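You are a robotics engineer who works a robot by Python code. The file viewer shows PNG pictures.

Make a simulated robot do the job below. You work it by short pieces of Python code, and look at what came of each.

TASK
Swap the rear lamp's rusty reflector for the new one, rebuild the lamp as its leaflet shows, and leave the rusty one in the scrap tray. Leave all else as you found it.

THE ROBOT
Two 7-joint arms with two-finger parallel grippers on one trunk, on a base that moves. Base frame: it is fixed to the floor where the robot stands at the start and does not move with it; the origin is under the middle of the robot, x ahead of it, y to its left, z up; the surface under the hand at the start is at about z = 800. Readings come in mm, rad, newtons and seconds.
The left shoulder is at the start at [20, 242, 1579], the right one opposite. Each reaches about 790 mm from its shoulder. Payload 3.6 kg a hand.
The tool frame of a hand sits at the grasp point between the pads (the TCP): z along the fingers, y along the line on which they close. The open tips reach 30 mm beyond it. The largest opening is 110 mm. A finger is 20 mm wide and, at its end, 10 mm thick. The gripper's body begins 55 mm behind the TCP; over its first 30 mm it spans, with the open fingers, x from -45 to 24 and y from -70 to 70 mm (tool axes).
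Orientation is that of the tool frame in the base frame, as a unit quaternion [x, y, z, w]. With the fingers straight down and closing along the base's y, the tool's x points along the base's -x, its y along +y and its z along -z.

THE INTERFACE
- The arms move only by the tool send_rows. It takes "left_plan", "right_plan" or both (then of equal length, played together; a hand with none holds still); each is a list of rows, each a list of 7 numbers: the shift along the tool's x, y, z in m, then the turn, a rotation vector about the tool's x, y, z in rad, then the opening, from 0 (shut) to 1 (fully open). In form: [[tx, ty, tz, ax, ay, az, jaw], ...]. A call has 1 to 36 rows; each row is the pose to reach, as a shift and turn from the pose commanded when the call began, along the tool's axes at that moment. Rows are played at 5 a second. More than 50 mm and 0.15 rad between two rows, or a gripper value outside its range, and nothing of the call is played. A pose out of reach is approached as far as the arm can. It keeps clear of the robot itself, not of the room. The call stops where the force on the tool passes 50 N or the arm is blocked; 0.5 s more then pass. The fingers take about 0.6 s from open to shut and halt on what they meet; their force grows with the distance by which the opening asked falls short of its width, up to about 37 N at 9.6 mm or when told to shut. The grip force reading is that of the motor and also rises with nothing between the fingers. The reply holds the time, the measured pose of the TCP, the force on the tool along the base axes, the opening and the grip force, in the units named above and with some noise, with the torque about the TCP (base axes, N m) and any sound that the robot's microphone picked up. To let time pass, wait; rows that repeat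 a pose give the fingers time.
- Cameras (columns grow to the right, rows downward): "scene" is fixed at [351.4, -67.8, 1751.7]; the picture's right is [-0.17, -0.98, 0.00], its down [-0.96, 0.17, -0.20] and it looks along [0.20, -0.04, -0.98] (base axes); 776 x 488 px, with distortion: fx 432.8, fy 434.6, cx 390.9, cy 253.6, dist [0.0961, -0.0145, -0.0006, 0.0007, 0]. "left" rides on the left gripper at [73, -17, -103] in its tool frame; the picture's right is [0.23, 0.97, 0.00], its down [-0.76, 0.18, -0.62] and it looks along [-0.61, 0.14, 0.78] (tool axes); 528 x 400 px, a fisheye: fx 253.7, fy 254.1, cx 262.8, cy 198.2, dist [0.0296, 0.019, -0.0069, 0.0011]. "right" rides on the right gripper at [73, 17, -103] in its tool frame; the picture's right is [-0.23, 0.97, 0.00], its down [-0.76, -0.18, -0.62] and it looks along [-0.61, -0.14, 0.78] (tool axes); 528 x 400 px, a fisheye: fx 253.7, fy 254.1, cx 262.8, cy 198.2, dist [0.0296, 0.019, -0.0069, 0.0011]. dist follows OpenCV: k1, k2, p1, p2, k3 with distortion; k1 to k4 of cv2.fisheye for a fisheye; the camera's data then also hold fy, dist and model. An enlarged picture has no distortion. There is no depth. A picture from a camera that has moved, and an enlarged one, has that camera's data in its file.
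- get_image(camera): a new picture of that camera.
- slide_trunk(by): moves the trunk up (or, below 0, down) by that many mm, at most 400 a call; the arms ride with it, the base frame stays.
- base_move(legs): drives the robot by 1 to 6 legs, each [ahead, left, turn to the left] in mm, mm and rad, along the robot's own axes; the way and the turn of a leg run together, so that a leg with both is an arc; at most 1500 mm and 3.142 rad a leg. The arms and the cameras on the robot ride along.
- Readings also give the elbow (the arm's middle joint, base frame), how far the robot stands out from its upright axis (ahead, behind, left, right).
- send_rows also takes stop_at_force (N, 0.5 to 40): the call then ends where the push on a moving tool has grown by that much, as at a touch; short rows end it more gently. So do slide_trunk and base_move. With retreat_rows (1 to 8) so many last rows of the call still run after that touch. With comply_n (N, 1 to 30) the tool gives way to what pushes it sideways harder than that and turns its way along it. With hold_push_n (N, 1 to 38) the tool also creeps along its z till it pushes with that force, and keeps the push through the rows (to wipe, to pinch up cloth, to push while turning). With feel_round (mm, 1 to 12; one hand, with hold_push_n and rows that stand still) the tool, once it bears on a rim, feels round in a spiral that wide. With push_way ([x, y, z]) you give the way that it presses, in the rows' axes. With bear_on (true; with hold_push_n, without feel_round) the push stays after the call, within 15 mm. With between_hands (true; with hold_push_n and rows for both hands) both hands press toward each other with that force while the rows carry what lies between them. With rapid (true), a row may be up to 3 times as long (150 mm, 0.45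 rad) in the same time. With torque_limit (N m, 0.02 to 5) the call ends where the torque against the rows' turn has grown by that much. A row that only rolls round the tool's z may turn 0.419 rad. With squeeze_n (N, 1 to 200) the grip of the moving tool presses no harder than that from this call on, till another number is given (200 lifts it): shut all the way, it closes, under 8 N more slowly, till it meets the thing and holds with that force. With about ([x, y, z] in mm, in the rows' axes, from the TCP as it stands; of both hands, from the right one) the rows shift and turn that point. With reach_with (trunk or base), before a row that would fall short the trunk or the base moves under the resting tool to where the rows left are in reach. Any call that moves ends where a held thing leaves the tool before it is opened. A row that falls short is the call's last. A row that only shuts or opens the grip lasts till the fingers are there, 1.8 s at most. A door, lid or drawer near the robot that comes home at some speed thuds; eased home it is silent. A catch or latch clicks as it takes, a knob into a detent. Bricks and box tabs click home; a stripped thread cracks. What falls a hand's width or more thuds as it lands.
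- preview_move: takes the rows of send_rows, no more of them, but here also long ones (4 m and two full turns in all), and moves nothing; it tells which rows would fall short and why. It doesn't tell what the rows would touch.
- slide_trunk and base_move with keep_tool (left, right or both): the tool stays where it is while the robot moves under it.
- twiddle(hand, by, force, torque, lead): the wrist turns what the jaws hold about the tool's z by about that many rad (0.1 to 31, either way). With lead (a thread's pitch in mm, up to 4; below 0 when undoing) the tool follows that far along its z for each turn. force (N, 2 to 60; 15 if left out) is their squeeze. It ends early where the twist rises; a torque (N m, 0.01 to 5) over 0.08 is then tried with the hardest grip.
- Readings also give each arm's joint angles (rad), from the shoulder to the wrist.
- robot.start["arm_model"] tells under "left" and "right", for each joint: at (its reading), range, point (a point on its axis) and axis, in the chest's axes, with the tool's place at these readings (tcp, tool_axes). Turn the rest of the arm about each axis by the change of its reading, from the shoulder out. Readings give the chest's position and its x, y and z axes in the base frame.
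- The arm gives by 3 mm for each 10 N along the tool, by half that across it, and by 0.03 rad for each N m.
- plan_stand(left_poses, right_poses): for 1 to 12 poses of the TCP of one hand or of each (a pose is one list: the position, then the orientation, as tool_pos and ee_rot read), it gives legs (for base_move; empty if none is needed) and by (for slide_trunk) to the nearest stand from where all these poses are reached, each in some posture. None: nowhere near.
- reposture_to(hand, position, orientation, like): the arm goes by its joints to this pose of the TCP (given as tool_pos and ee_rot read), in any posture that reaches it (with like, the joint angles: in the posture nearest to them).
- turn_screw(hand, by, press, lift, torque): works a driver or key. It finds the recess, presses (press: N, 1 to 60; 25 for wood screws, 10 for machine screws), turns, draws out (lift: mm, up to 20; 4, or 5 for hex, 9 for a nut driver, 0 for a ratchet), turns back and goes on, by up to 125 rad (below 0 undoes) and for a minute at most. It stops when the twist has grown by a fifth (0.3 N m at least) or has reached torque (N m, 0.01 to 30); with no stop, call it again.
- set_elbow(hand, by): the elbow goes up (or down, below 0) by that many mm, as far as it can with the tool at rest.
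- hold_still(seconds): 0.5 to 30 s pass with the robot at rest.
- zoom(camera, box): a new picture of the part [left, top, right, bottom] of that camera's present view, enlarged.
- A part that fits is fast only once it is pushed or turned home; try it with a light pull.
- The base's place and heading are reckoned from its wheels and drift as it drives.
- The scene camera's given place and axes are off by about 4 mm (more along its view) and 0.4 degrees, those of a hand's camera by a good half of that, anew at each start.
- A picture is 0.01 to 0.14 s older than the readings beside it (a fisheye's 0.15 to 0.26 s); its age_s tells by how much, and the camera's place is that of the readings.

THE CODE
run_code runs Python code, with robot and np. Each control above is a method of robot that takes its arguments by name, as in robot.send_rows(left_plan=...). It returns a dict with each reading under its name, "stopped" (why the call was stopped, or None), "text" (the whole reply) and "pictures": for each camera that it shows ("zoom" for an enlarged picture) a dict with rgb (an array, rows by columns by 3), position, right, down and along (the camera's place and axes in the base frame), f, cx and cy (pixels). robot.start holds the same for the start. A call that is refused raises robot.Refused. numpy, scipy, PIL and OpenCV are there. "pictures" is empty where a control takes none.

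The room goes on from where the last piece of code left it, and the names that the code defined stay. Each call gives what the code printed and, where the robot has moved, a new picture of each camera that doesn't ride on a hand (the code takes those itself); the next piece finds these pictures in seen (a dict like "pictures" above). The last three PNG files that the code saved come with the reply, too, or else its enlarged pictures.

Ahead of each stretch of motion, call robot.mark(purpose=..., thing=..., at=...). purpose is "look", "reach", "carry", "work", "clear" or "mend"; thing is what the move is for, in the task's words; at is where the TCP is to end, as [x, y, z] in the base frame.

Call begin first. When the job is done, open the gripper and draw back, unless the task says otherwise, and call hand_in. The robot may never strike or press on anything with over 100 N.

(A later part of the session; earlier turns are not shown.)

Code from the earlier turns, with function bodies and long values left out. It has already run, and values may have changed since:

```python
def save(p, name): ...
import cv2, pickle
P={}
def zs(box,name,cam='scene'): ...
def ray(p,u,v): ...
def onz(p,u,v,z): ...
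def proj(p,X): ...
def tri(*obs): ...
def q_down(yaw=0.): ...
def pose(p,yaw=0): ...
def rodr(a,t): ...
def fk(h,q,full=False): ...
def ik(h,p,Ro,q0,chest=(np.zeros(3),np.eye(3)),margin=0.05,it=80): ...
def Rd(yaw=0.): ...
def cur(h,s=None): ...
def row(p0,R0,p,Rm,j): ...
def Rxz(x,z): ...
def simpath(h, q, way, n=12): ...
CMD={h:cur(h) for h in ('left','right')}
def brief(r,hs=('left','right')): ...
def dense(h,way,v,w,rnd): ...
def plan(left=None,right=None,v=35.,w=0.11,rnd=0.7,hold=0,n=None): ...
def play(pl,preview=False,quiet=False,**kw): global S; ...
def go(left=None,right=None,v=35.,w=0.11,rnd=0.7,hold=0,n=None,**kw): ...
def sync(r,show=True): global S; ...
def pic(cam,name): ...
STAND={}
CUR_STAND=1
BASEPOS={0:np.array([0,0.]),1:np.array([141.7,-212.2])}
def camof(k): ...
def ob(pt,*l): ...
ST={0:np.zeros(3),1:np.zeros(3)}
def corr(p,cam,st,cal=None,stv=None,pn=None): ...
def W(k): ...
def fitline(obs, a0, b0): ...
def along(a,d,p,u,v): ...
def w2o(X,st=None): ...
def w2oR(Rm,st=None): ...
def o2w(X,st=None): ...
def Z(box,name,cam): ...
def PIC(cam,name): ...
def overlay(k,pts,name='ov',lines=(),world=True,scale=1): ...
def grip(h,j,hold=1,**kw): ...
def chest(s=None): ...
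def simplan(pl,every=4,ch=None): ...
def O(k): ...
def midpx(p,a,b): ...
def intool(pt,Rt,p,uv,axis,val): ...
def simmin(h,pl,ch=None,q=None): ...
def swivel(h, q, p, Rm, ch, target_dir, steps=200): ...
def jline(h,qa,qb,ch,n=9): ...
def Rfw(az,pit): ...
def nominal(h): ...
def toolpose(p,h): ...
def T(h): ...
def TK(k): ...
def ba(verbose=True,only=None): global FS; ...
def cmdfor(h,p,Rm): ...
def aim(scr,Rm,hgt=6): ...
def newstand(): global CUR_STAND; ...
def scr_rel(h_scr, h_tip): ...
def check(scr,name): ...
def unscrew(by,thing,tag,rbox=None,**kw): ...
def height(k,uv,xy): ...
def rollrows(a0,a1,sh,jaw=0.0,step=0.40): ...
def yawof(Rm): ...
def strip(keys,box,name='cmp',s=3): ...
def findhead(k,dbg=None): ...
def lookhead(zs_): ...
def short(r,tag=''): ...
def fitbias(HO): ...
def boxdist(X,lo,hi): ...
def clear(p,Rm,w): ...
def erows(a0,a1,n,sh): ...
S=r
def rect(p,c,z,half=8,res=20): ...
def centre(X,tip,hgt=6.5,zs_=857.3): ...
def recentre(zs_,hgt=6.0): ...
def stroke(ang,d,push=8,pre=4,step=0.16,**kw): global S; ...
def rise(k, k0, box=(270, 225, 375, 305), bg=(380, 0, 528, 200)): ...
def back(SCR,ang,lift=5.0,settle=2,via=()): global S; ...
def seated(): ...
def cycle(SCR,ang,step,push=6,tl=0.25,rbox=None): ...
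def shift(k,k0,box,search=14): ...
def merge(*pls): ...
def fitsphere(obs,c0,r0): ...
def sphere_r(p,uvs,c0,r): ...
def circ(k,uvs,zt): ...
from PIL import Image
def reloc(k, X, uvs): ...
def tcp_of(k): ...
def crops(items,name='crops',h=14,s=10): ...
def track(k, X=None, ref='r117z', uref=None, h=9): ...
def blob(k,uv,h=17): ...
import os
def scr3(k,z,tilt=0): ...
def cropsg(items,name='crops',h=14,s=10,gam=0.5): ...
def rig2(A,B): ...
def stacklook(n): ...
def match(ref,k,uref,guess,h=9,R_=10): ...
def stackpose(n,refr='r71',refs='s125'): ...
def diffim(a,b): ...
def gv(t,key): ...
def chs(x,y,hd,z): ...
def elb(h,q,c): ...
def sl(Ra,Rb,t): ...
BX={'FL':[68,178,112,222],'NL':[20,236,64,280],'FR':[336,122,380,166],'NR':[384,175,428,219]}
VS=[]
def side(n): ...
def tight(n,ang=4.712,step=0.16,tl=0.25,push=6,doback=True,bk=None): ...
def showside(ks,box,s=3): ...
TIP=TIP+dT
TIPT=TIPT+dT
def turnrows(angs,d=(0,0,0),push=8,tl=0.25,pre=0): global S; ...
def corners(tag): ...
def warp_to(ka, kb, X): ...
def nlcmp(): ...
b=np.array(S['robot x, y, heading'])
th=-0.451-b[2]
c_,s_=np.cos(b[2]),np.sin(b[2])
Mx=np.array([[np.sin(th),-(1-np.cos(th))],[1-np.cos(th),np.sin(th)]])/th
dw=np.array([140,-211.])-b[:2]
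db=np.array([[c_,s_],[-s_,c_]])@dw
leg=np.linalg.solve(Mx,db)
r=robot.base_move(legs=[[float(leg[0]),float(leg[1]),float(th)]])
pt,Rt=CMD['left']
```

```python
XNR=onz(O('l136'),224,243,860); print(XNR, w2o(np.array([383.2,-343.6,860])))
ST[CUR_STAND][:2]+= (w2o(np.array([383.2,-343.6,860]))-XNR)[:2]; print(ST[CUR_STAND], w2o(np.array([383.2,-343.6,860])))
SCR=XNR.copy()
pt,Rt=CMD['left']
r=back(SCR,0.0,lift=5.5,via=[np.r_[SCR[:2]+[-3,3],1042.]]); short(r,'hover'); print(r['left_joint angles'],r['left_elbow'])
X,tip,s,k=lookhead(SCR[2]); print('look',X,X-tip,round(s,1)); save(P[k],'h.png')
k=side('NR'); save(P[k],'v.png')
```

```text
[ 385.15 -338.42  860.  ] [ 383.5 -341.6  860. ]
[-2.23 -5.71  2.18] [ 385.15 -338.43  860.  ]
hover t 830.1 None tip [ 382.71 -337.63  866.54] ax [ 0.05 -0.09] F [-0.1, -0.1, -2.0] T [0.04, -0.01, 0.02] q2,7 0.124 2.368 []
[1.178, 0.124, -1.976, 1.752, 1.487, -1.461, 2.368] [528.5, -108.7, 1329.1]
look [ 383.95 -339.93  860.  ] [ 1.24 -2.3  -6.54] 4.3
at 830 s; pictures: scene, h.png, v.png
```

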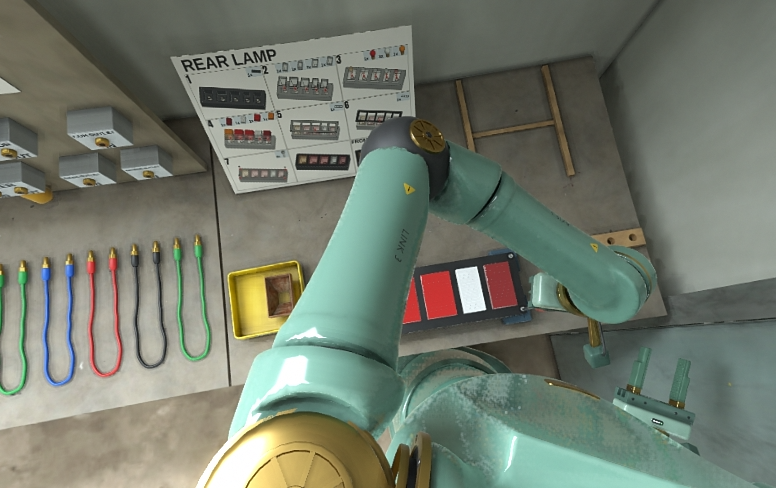

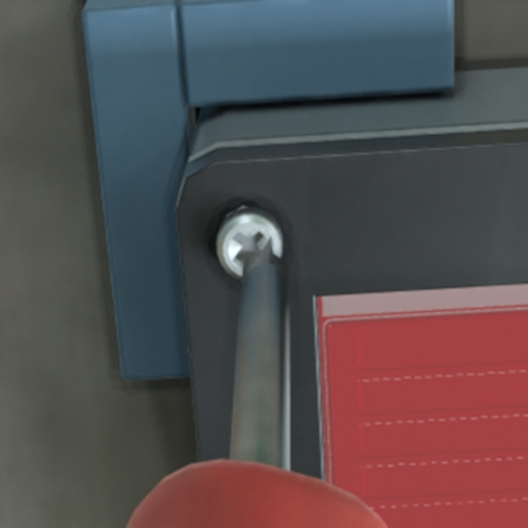

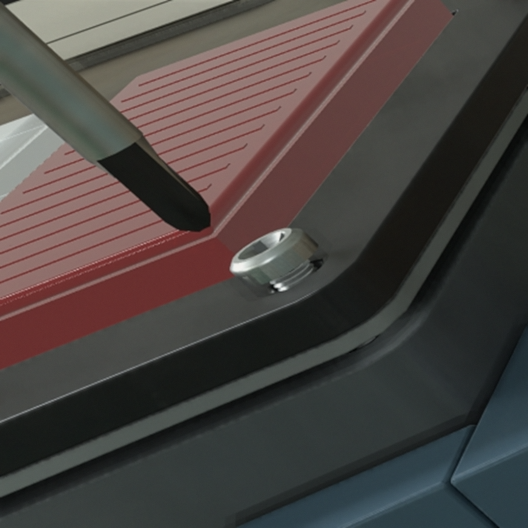

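```python
robot.mark(purpose='work',thing='near right screw',at=list(SCR+[0,0,160]))
r=stroke(4.712,X-tip,step=0.16,pre=4,push=6,torque_limit=0.25); k,uv=seated(); print(uv); side('NR')
SCR=np.array([384.6,-339.3,859.5])
for z in (859.5,859.0):
    if not r or r['stopped']: break
    SCR[2]=z; r=tight('NR')
print(S['left_joint angles'],S['left_elbow'])
showside(VS[-4:],[210,190,400,380],s=2.1)
```

```text
turn t 837.3 None tip [ 382.69 -339.81  855.07] ax [-0.4   0.38] F [-0.7, 0.9, 6.8] T [0.11, -0.02, 0.02] q2,7 0.052 -2.37 []
(267, 253)
look [ 383.15 -341.54  859.5 ] [ 1.64 -1.34 -5.01] 4.3
turn t 848.1 None tip [ 383.53 -340.41  856.65] ax [0.13 0.06] F [0.3, -0.5, 7.6] T [0.06, 0.03, 0.0] q2,7 0.049 -2.361 []
   head at (268, 252)
look [ 383.8  -340.82  859.  ] [ 2.64 -1.11 -3.33] 4.1
turn t 858.7 None tip [ 382.68 -341.79  854.06] ax [0.14 0.06] F [-0.8, -0.5, 4.3] T [0.09, -0.06, 0.02] q2,7 0.049 -2.356 []
   head at (268, 252)
[1.279, 0.049, -2.121, 1.71, 1.499, -1.278, -2.356] [528.1, -136.4, 1357.0]
at 859 s; pictures: scene, h.png, v.png
```

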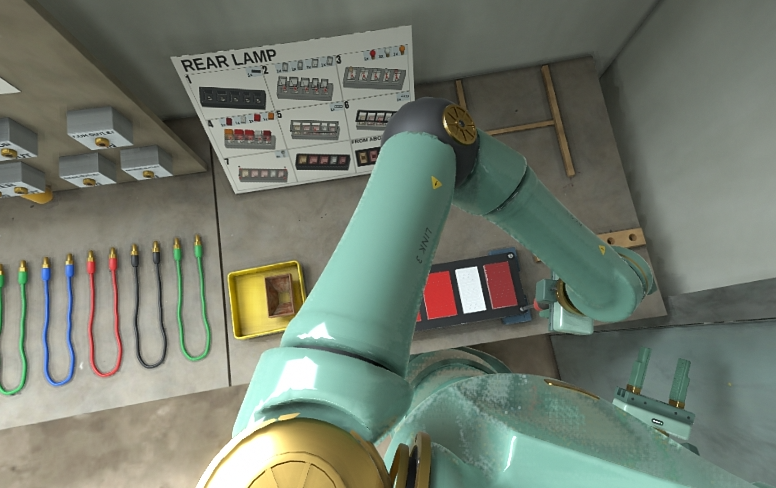

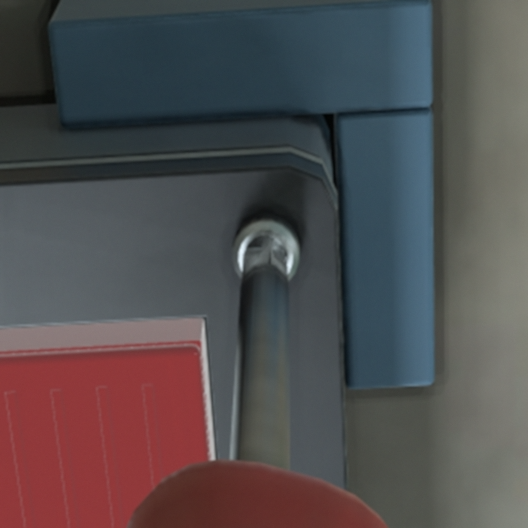

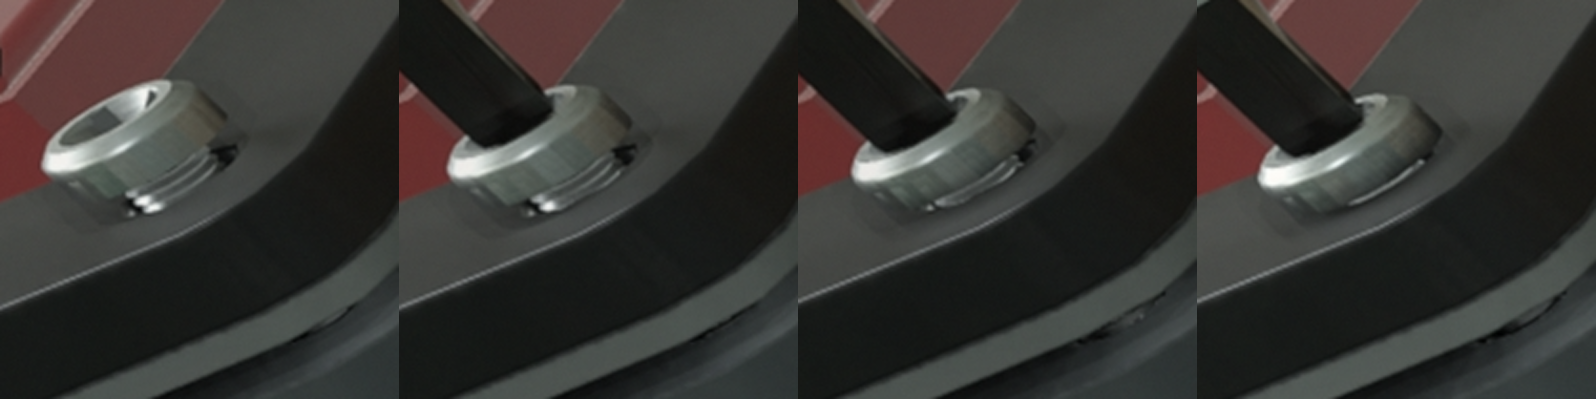

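```python
SCR=np.array([386.0,-340.2,858.5])
for z in (858.5,858.0):
    SCR[2]=z; r=tight('NR',tl=0.2)
    if not r or r['stopped']: break
print(S['left_joint angles'],S['left_elbow'])
showside(VS[-4:],[210,190,400,380],s=2.1)
Z(BX['FR'],'w1FR','right'); os.remove('w1FR.png'); Image.fromarray(np.hstack([P['w0FR']['rgb'],P['w1FR']['rgb']])).save('cmp.png')
```

```text
look [ 383.31 -340.79  858.5 ] [ 1.12 -0.6  -4.85] 4.6
turn t 869.6 None tip [ 383.53 -340.71  854.53] ax [0.48 0.53] F [0.1, 2.0, 3.9] T [-0.01, 0.03, 0.01] q2,7 0.038 -2.353 []
   head at (267, 251)
look [ 385.   -340.77  858.  ] [ 0.99 -0.84 -2.54] 4.5
turn t 880.1 None tip [ 383.27 -338.99  854.74] ax [-0.46 -0.32] F [0.4, -0.4, 4.3] T [0.09, -0.03, 0.05] q2,7 0.049 -2.365 []
   head at (265, 251)
[1.281, 0.049, -2.124, 1.705, 1.503, -1.267, -2.365] [526.9, -134.0, 1359.5]
at 880 s; pictures: scene, h.png, v.png, cmp.png
```

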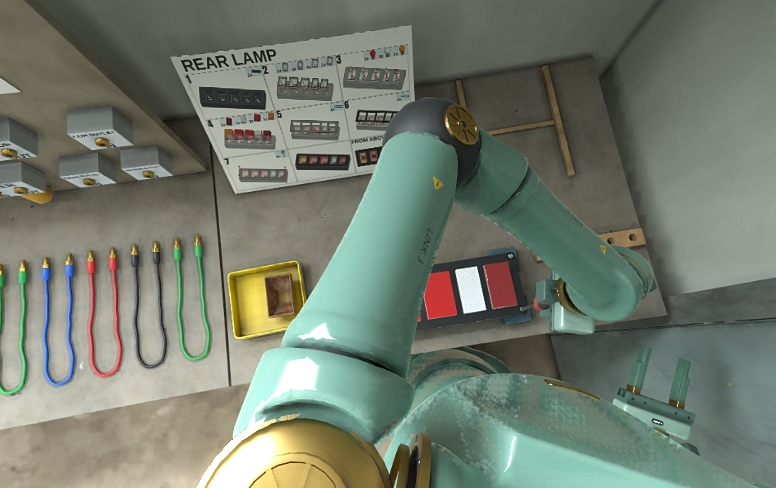

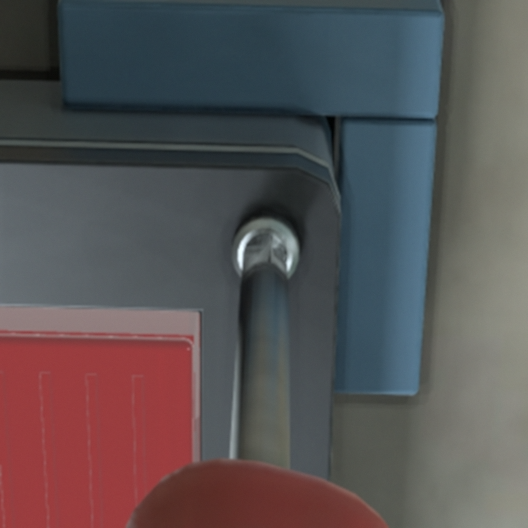

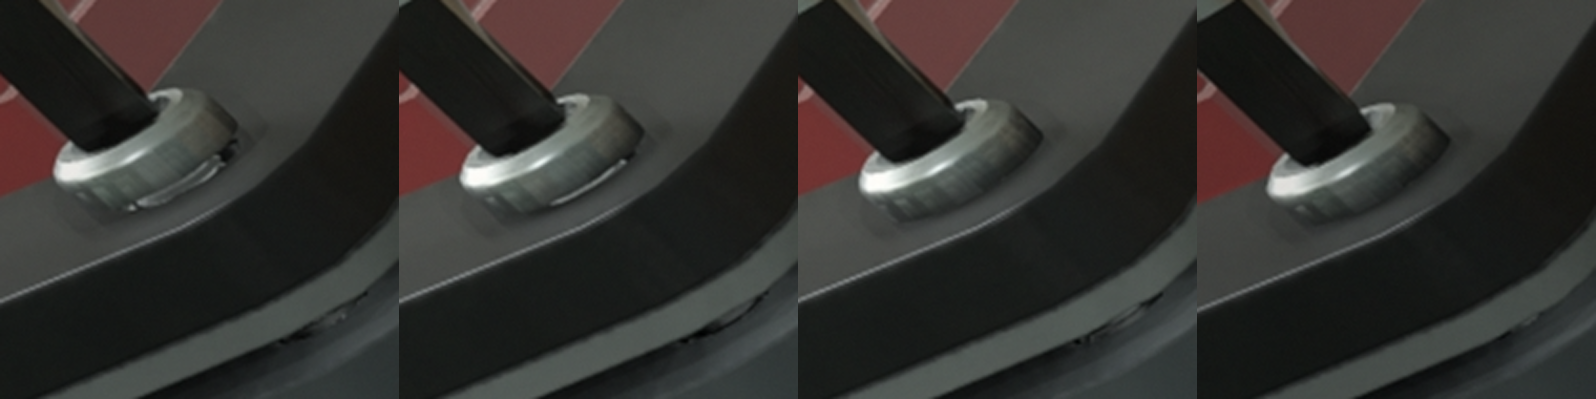

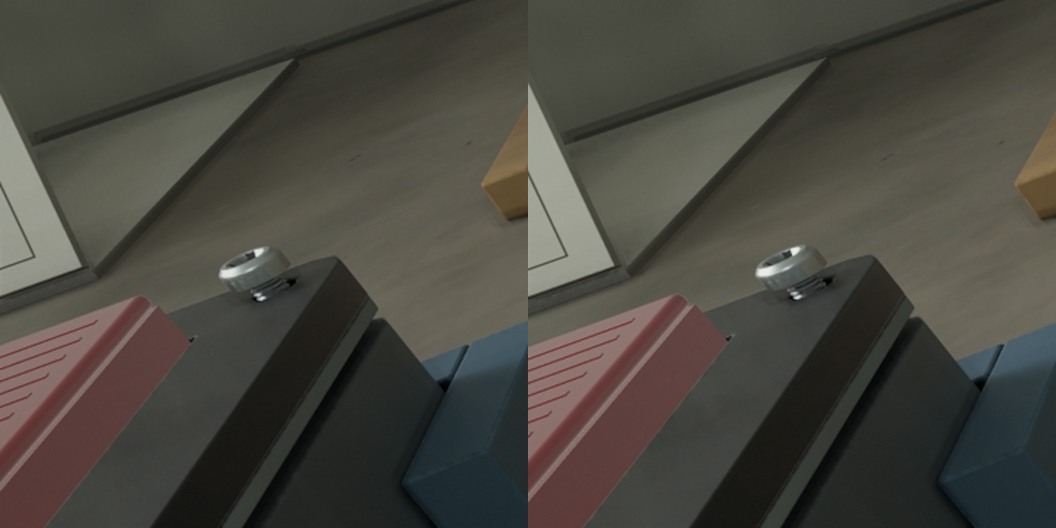

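```python
SCR=np.array([386.5,-340.6,857.6])
r=back(SCR,-4.712,lift=5.5); assert not r['stopped']
X,tip,s,k=lookhead(SCR[2]); print('look',X,X-tip,round(s,1)); assert np.linalg.norm((X-tip)[:2])<3 and s>2.3
r=turnrows(np.cumsum([0.075]*32),X-tip,pre=4,push=10,tl=0.2)
k,uv=seated(); print(uv); save(P[k],'h.png'); side('NR'); showside(VS[-4:],[210,190,400,380],s=2.1)
Z(BX['FR'],'w2FR','right'); os.remove('w2FR.png'); Image.fromarray(np.hstack([P['w0FR']['rgb'],P['w2FR']['rgb']])).save('cmp.png')
```

```text
look [ 383.39 -339.65  857.6 ] [ 1.44 -0.88 -3.24] 4.6
turn t 891.7 None tip [ 383.07 -341.63  853.46] ax [ 0.16 -0.32] F [-0.6, 1.0, 9.0] T [0.16, 0.0, 0.05] q2,7 0.075 -0.045 []
   turned 2.397 w 31.8
(265, 250)
at 892 s; pictures: scene, h.png, v.png, cmp.png
```

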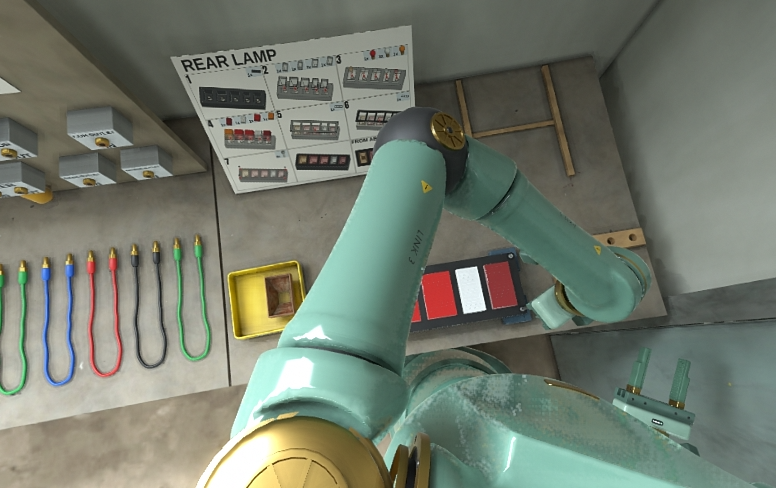

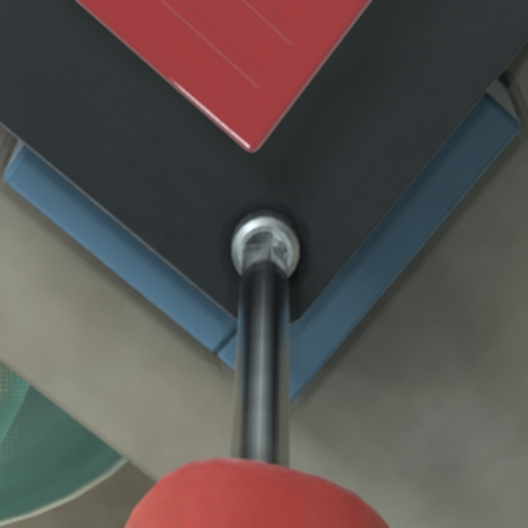

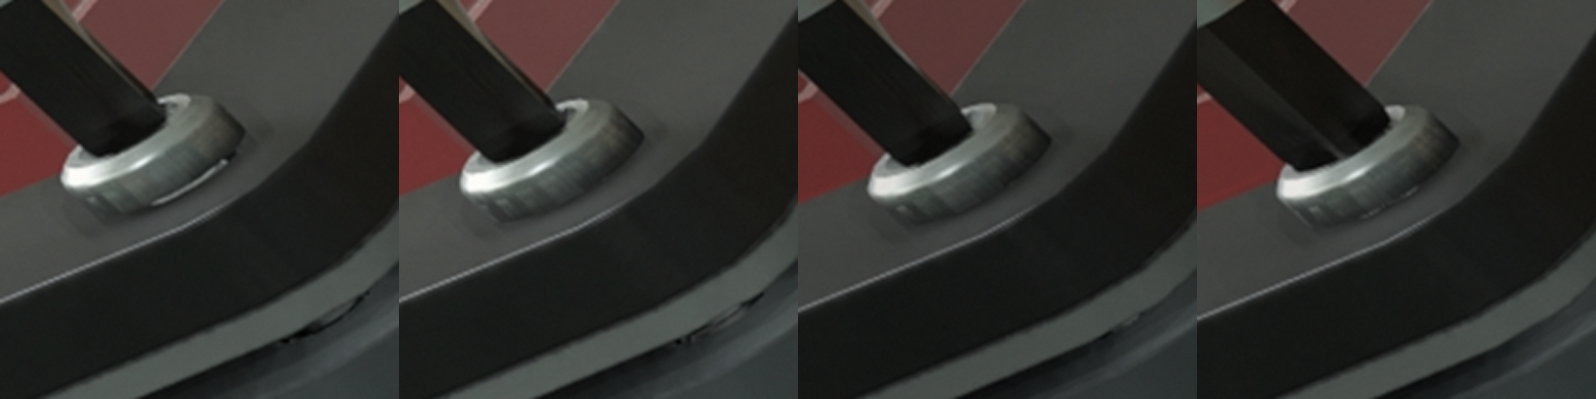

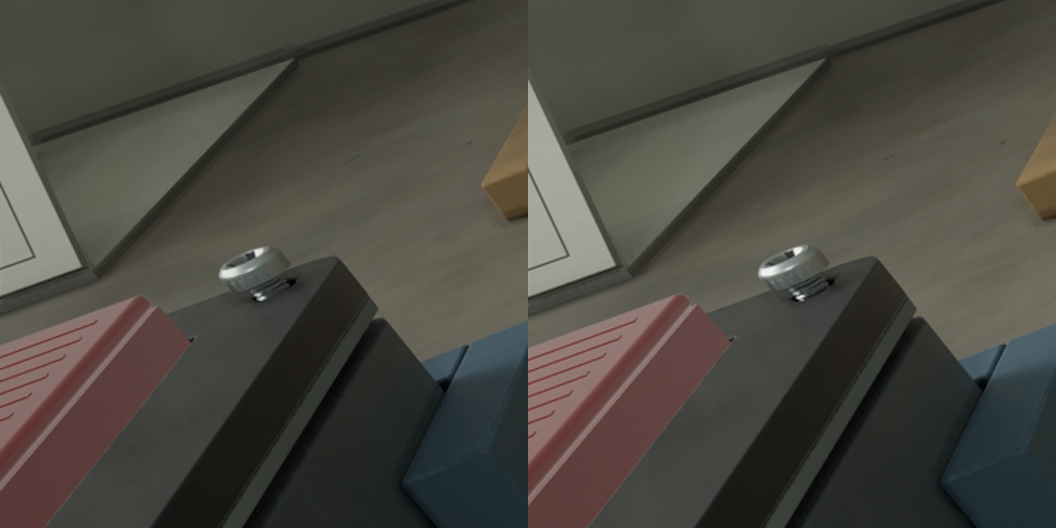

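```python
r=turnrows(np.cumsum([0.068]*34+[0,0]),push=10,tl=0.2)
k,uv=seated(); print(uv); side('NR'); showside(VS[-4:],[210,190,400,380],s=2.1)
Z(BX['FR'],'w3FR','right'); os.remove('w3FR.png'); Image.fromarray(np.hstack([P['w0FR']['rgb'],P['w3FR']['rgb']])).save('cmp.png')
```

```text
turn t 899.0 None tip [ 383.17 -339.94  853.09] ax [-0.08  0.77] F [0.4, 2.0, 9.4] T [0.24, -0.06, 0.01] q2,7 0.031 -2.36 []
   turned 2.313 w 31.5
(268, 252)
at 899 s; pictures: scene, v.png, cmp.png
```

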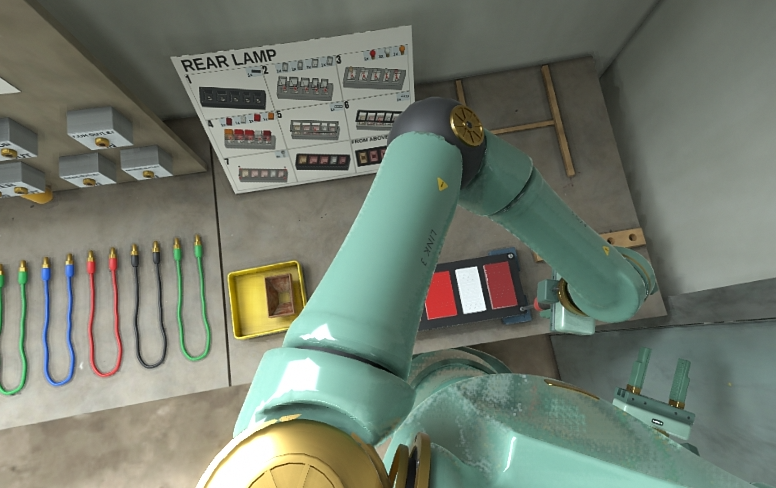

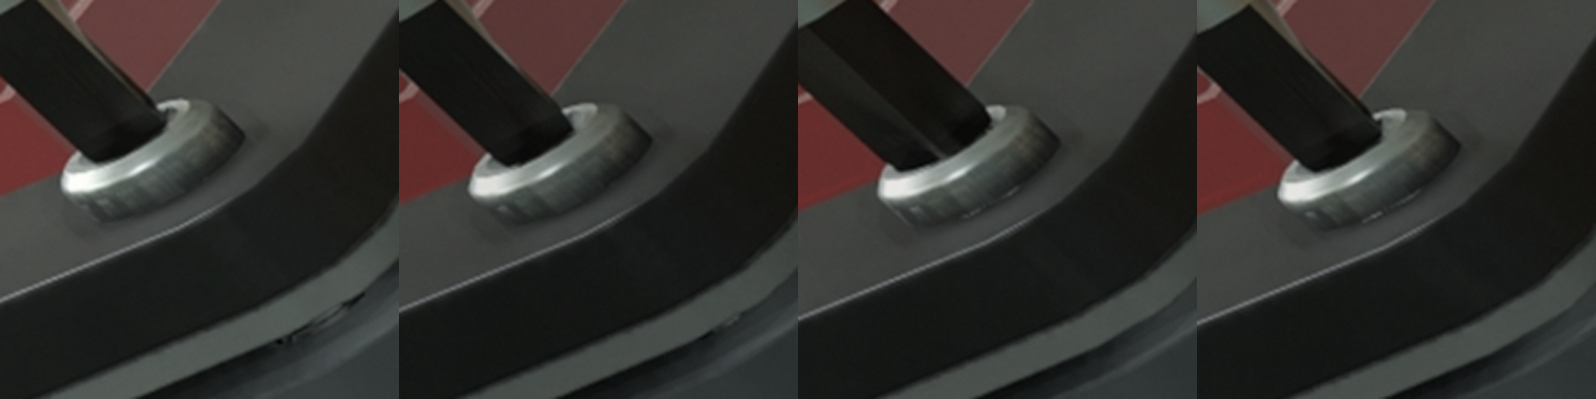

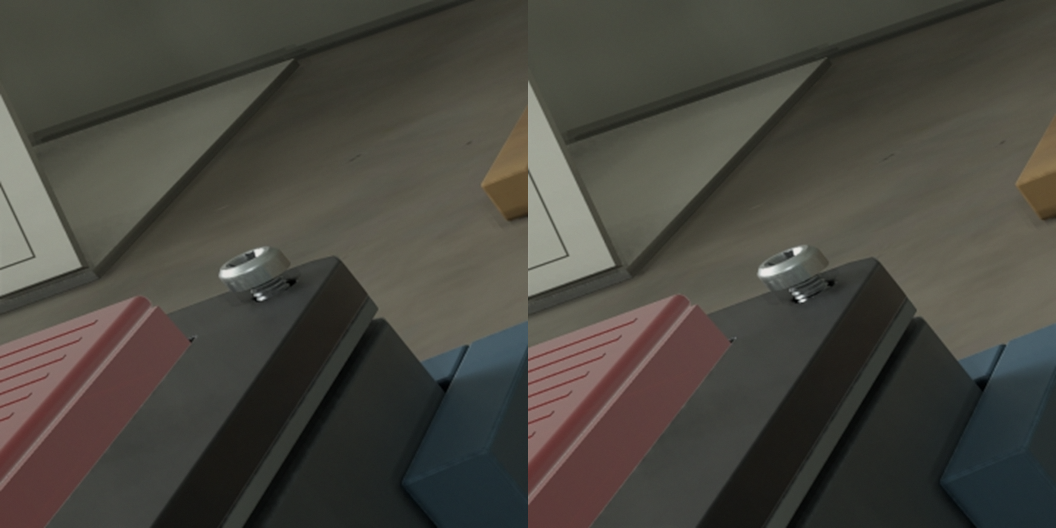

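```python
XR=np.array([383.2,-343.6,856.]); XF=np.array([492.9,-343.9,856.])
cand={'NR':[],'FR':[]}
for k in P:
    try:
        if camof(k)!='right' or STAND.get(k)not in (1,2) or P[k].get('model')=='fisheye': continue
        for n,X_ in (('NR',XR),('FR',XF)):
            uv=proj(W(k),X_)[0]
            if 60<uv[0]<470 and 60<uv[1]<470 and P[k]['f']>1200: cand[n].append((k,round(P[k]['f'])))
    except Exception as e: pass
print(cand)
def warpW(ka,kb,X):
    a,b=W(ka),W(kb); n=np.array(b['along']); us=[(0,0),(527,0),(527,527),(0,527)]; pts=[]
    for u in us:
        o,d=ray(b,*u); pts.append(o+d*((X-o)@n)/(d@n))
    H=cv2.getPerspectiveTransform(np.float32(proj(a,np.array(pts))),np.float32(us))
    return cv2.warpPerspective(P[ka]['rgb'],H,(528,528),flags=cv2.INTER_CUBIC)
ks=[c[0] for c in cand['NR']][:3]
ims=[warpW(k,VS[-1],XR) for k in ks]+[P[VS[-1]]['rgb']]
im=np.hstack([cv2.resize(i[170:480,180:420],None,fx=1.7,fy=1.7,interpolation=cv2.INTER_CUBIC) for i in ims])
im=np.clip((im/255.)**0.7*255*1.1,0,255).astype('uint8'); Image.fromarray(im).save('cmp.png')
```

```text
{'NR': [('r40', 1516), ('r41', 1516), ('r42', 1516), ('r43', 1516), ('r44', 1516), ('r45', 1516), ('r46', 1516), ('r47', 1516), ('r48', 1516), ('r50', 1516)], 'FR': [('r16', 1844), ('r18', 1844), ('r19', 1844), ('r20', 1290), ('r21', 1290), ('r22', 1290), ('r23', 1290), ('r24', 1970), ('r25', 1970), ('r26', 1970), ('r27', 1970), ('r28', 1970), ('r29', 1970), ('r33', 1970), ('r34', 1970), ('r36', 1970), ('r37', 1970), ('r38', 1970), ('r49', 1970), ('r51', 1970), ('r52', 1970), ('r53', 1970), ('r54', 1970)]}
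at 899 s; pictures: cmp.png
```

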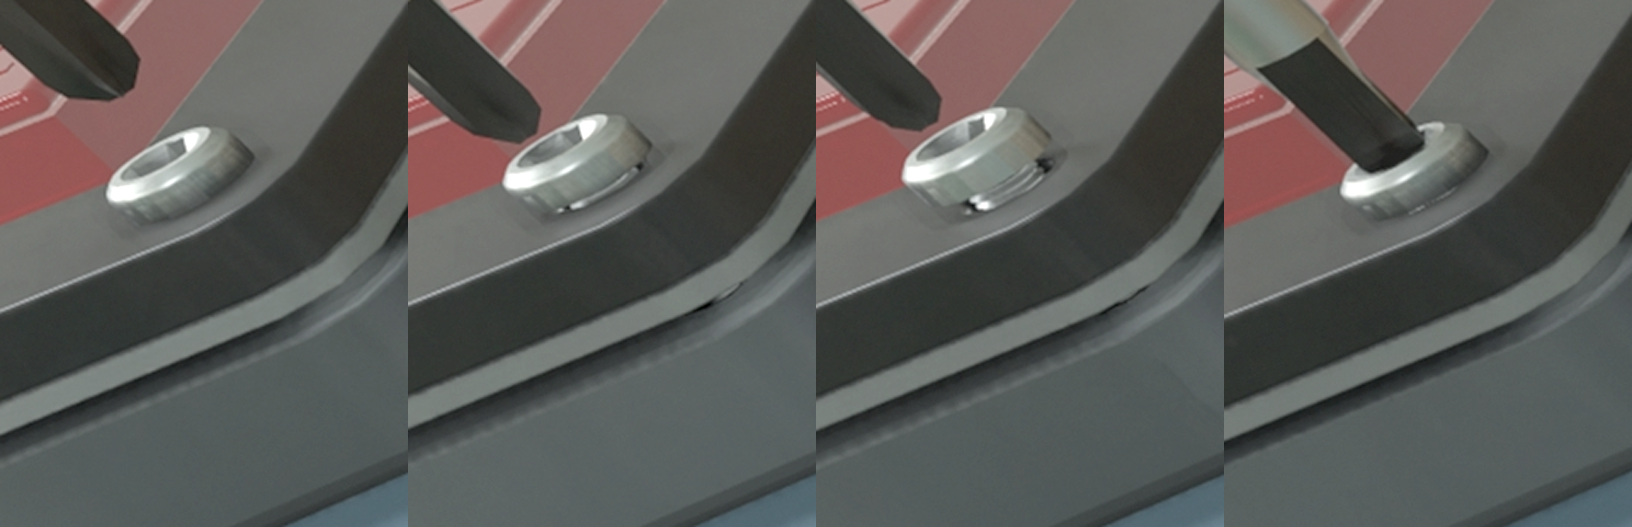

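```python
SCR=np.array([386.8,-340.9,857.2])
r=back(SCR,-4.712,lift=5.8); assert not r['stopped']
X,tip,s,k=lookhead(SCR[2]); print('look',X,X-tip,round(s,1)); assert np.linalg.norm((X-tip)[:2])<3 and s>2.3
r=turnrows(np.cumsum([0.06]*30+[0,0]),X-tip,pre=4,push=10,tl=0.2)
k,uv=seated(); print(uv); save(P[k],'h.png'); side('NR'); showside(VS[-4:],[210,190,400,380],s=2.1)
Z(BX['FR'],'w4FR','right'); os.remove('w4FR.png'); Image.fromarray(np.hstack([P['w0FR']['rgb'],P['w4FR']['rgb']])).save('cmp.png')
```

```text
look [ 383.45 -340.35  857.2 ] [ 0.48 -0.83 -5.45] 4.9
turn t 910.6 stopped in row 33 (left hand): the torque grew by the amount asked; the commanded pose is now the measured one tip [ 383.16 -340.2   853.87] ax [0.17 0.42] F [-1.2, 0.3, 0.9] T [0.05, 0.05, -0.01] q2,7 0.073 0.754 ['stopped in row 33 (left hand): the torque grew by the amount asked; the commanded pose is now the measured one']
   turned 1.593 w 31.5
(266, 252)
at 911 s; pictures: scene, h.png, v.png, cmp.png
```

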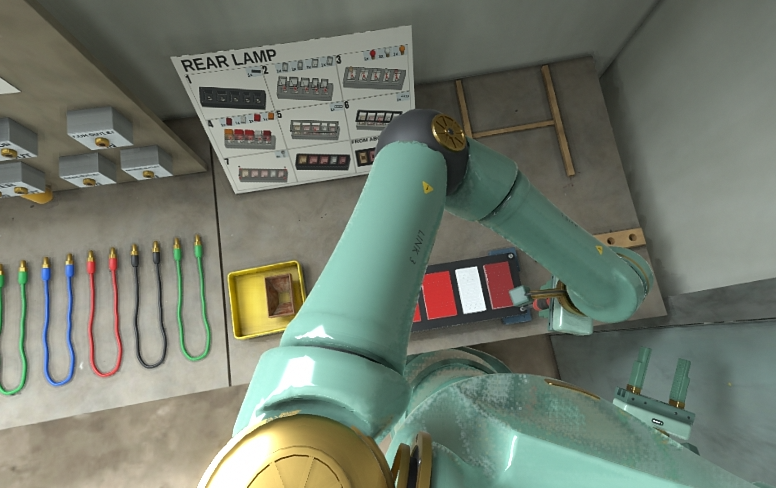

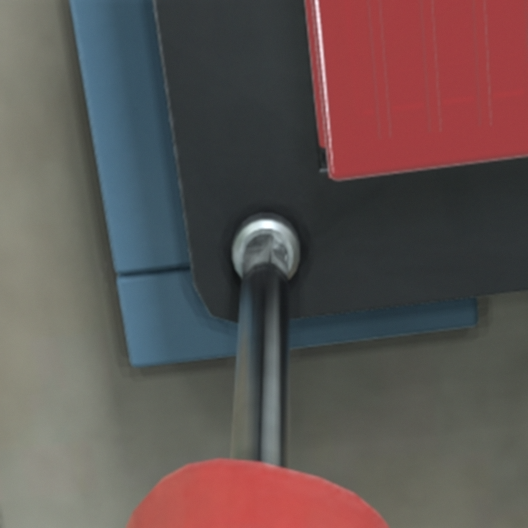

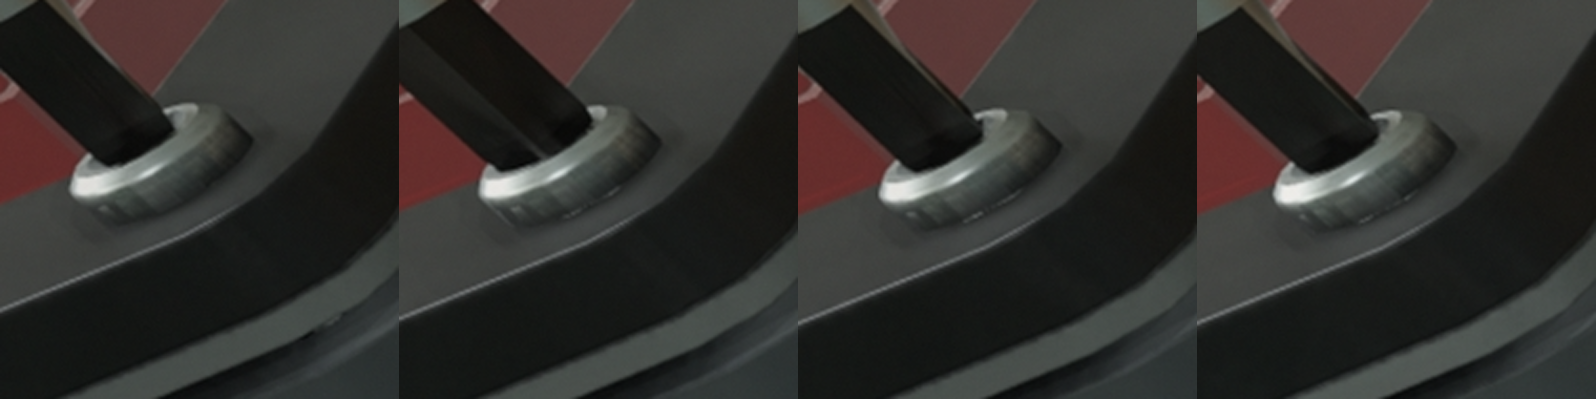

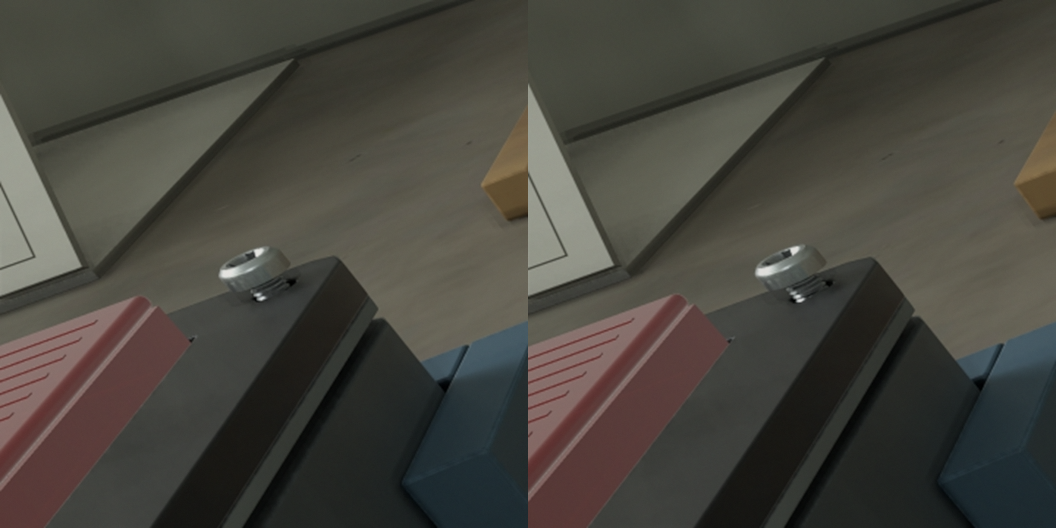

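```python
r=turnrows(np.cumsum([0.025]*6+[0,0,0]),pre=4,push=12,tl=0.5)
k,uv=seated(); print(uv); save(P[k],'h.png')
```

```text
turn t 913.4 None tip [ 383.95 -340.23  853.41] ax [0.39 0.58] F [-0.3, 0.3, 12.2] T [0.16, -0.05, 0.18] q2,7 0.066 0.616 []
   turned 0.14 w 31.5
(265, 251)
at 913 s; pictures: scene, h.png
```

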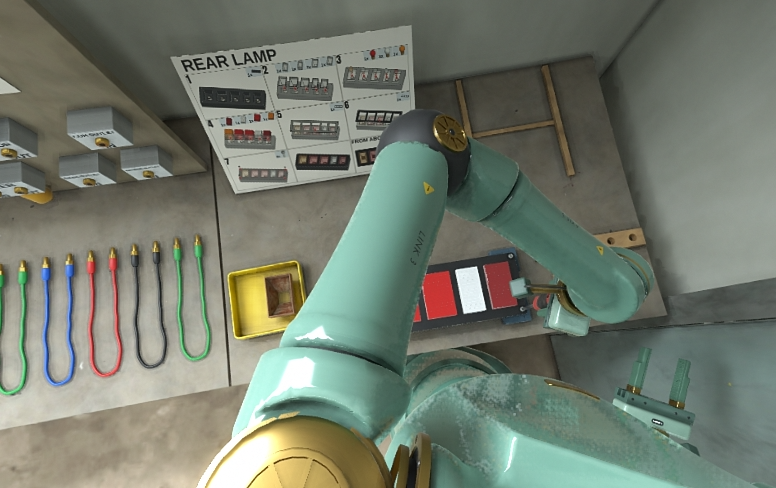

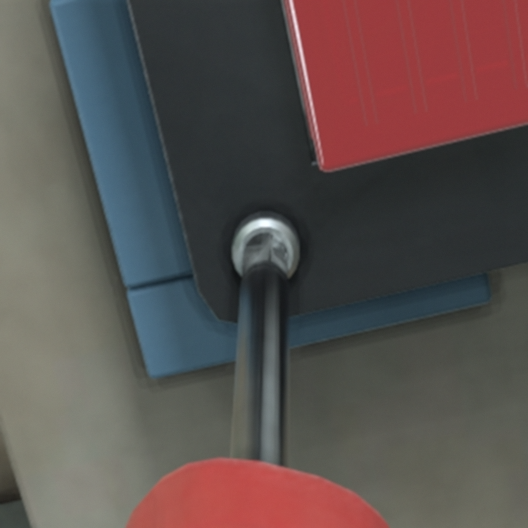

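```python
HB=[205,110,315,240]
Z(HB,'g0','left')
r=turnrows(np.cumsum([0.03]*10+[0,0,0]),pre=0,push=12,tl=0.4)
k,uv=seated(); print(uv); Z(HB,'g1','left'); side('NR')
for f in ('g0.png','g1.png'): os.remove(f)
Image.fromarray(np.hstack([P['g0']['rgb'],P['g1']['rgb']])).save('cmp.png'); showside(VS[-3:],[210,190,400,380],s=2.1)
```

```text
turn t 916.3 None tip [ 382.78 -340.99  853.64] ax [0.21 0.28] F [0.4, 0.9, 9.2] T [0.14, 0.04, 0.14] q2,7 0.065 0.312 []
   turned 0.304 w 31.5
(265, 248)
at 916 s; pictures: scene, cmp.png, v.png
```

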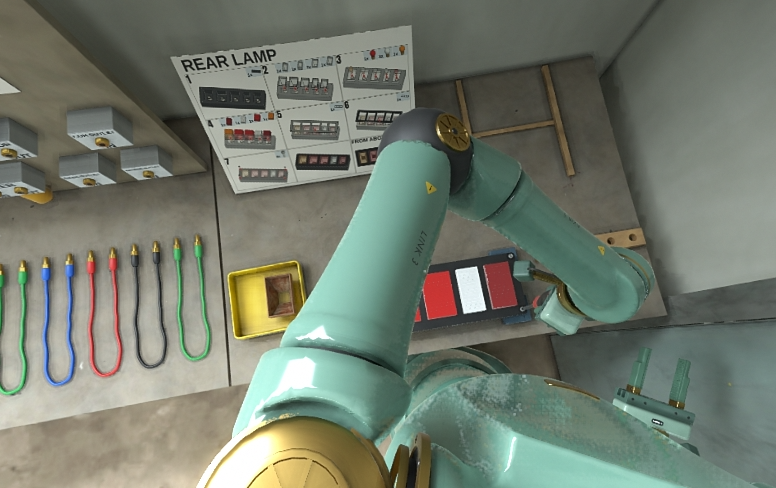

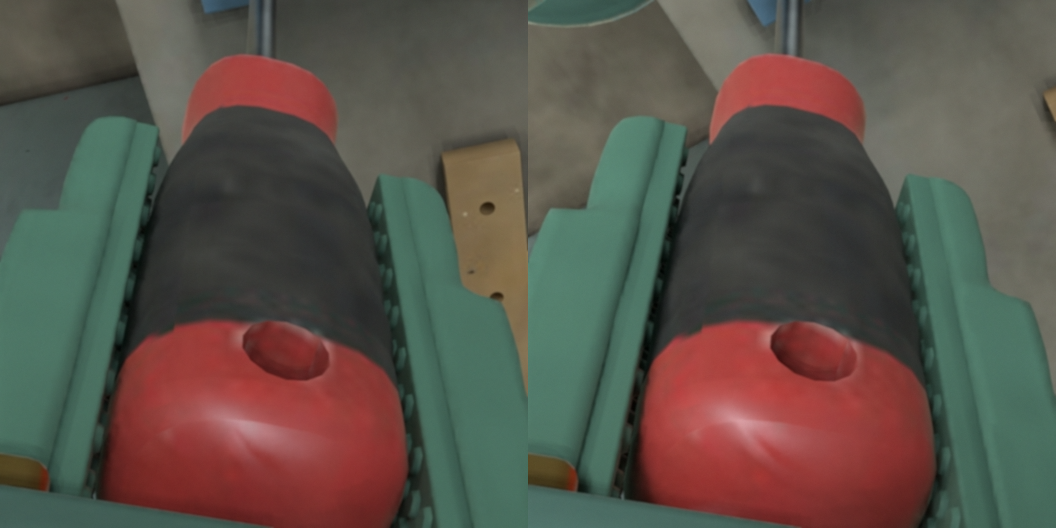

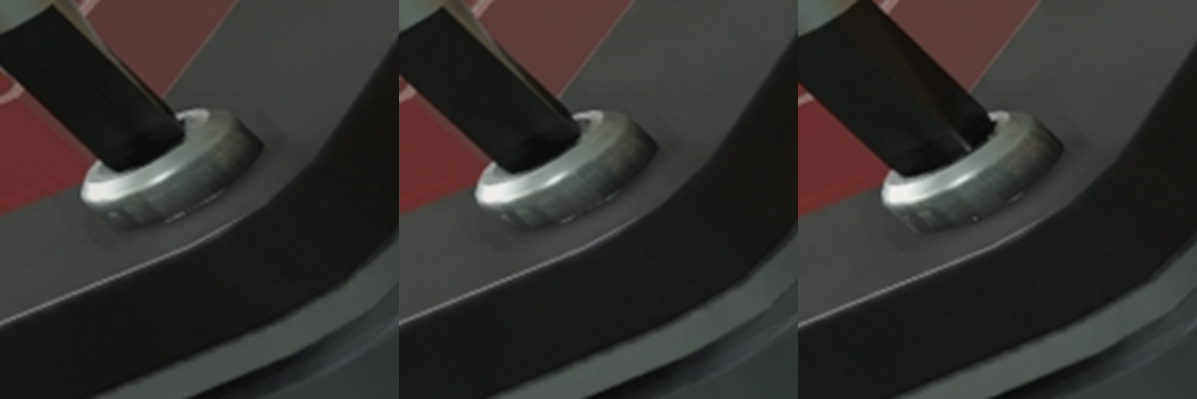

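```python
r=turnrows(np.cumsum([0.05]*32+[0,0]),pre=2,push=14,tl=0.3)
k,uv=seated(); print(uv); save(P[k],'h.png'); side('NR'); showside(VS[-4:],[190,160,400,380],s=1.9)
Z(BX['FR'],'w5FR','right'); os.remove('w5FR.png'); Image.fromarray(np.hstack([P['w0FR']['rgb'],P['w5FR']['rgb']])).save('cmp.png')
```

```text
turn t 923.4 stopped in row 31 (left hand): the torque grew by the amount asked; the commanded pose is now the measured one tip [ 383.   -340.9   852.48] ax [-0.55  1.12] F [0.2, -0.6, -0.2] T [0.03, 0.0, 0.03] q2,7 0.042 -1.059 ['stopped in row 31 (left hand): the torque grew by the amount asked; the commanded pose is now the measured one']
   turned 1.363 w 31.4
(263, 247)
at 923 s; pictures: scene, h.png, v.png, cmp.png
```

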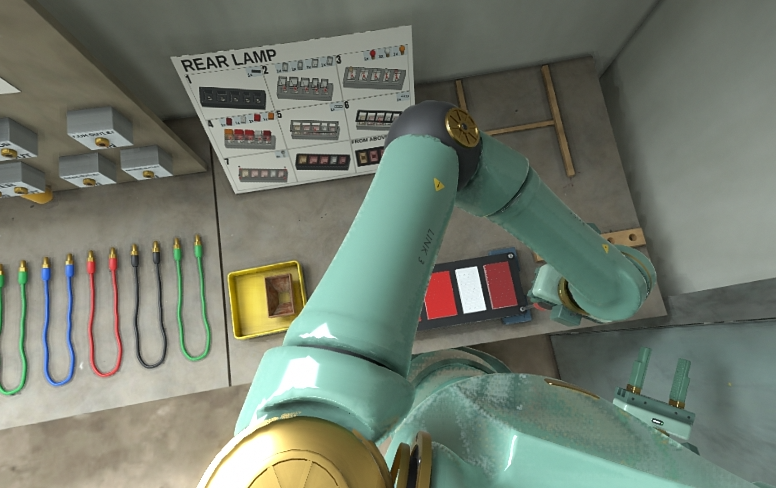

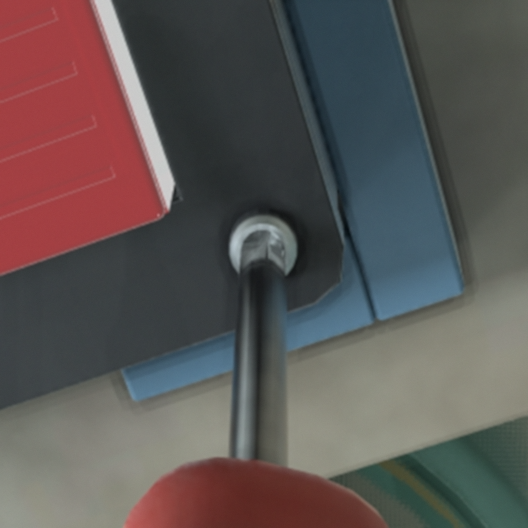

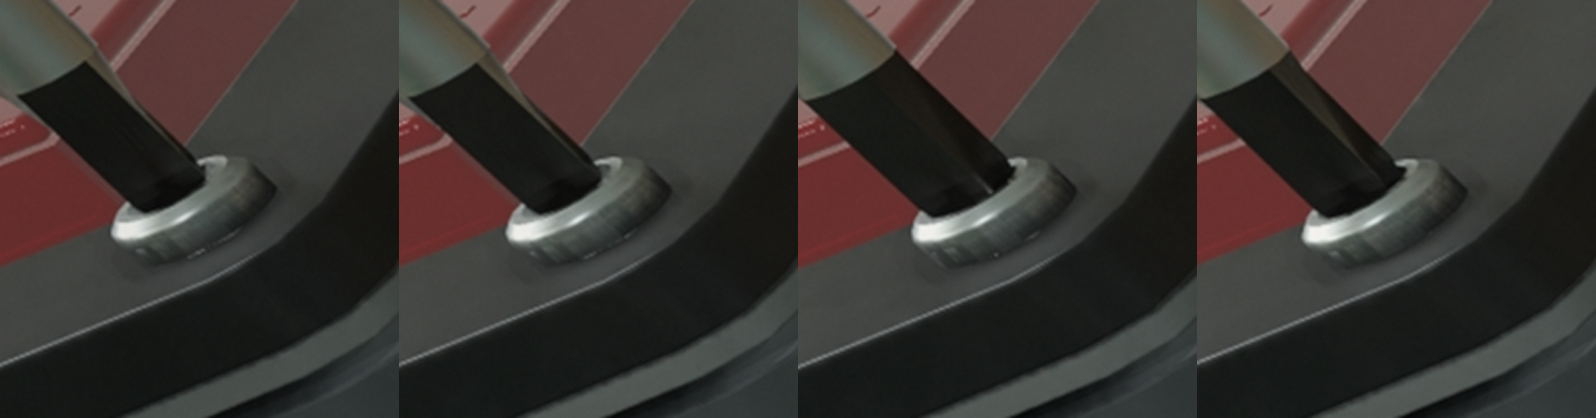

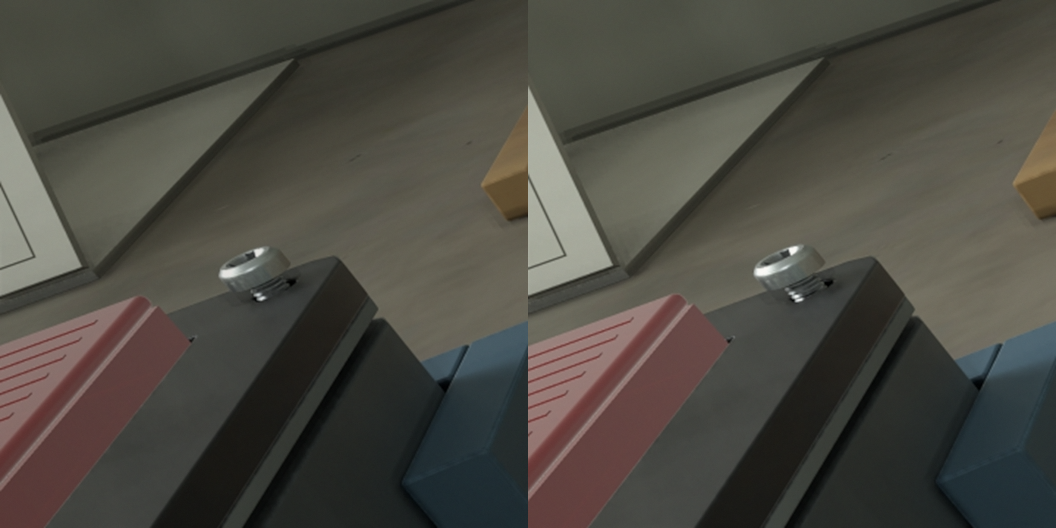

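```python
dT=np.array([1.0,-0.1,0]); TIP=TIP+dT; TIPT=TIPT+dT; print(TIP,TIPT)
CMD['left']=T('left'); pt,Rt=CMD['left']
SCR=np.array([383.4,-340.4,860.])+(w2o(np.array([492.9,-343.9,860]))-w2o(np.array([383.2,-343.6,860])))+[1.0,-0.5,0]; print(SCR)
robot.mark(purpose='reach',thing='far right screw',at=list(SCR+[0,0,171]))
r=back(SCR,-3.75,lift=5.8,via=[pt+[0,0,22],np.array([478,-341,1040.])]); short(r,'hover'); print(r['left_joint angles'],r['left_elbow'])
X,tip,s,k=lookhead(SCR[2]); print('look',X,X-tip,round(s,1)); save(P[k],'h.png')
k=side('FR'); save(P[k],'v.png')
```

```text
[  0.56  -0.18 166.  ] [ -0.04  -0.18 166.  ]
[ 494.1  -341.44  860.  ]
hover t 927.4 None tip [ 494.14 -340.69  867.17] ax [ 0.66 -0.5 ] F [0.4, 0.3, -1.0] T [-0.01, -0.03, 0.01] q2,7 0.155 2.311 []
[1.382, 0.155, -2.129, 1.531, 1.67, -1.154, 2.311] [552.3, -109.1, 1387.8]
look [ 493.63 -339.45  860.  ] [-0.51  1.24 -7.17] 4.1
at 927 s; pictures: scene, h.png, v.png
```

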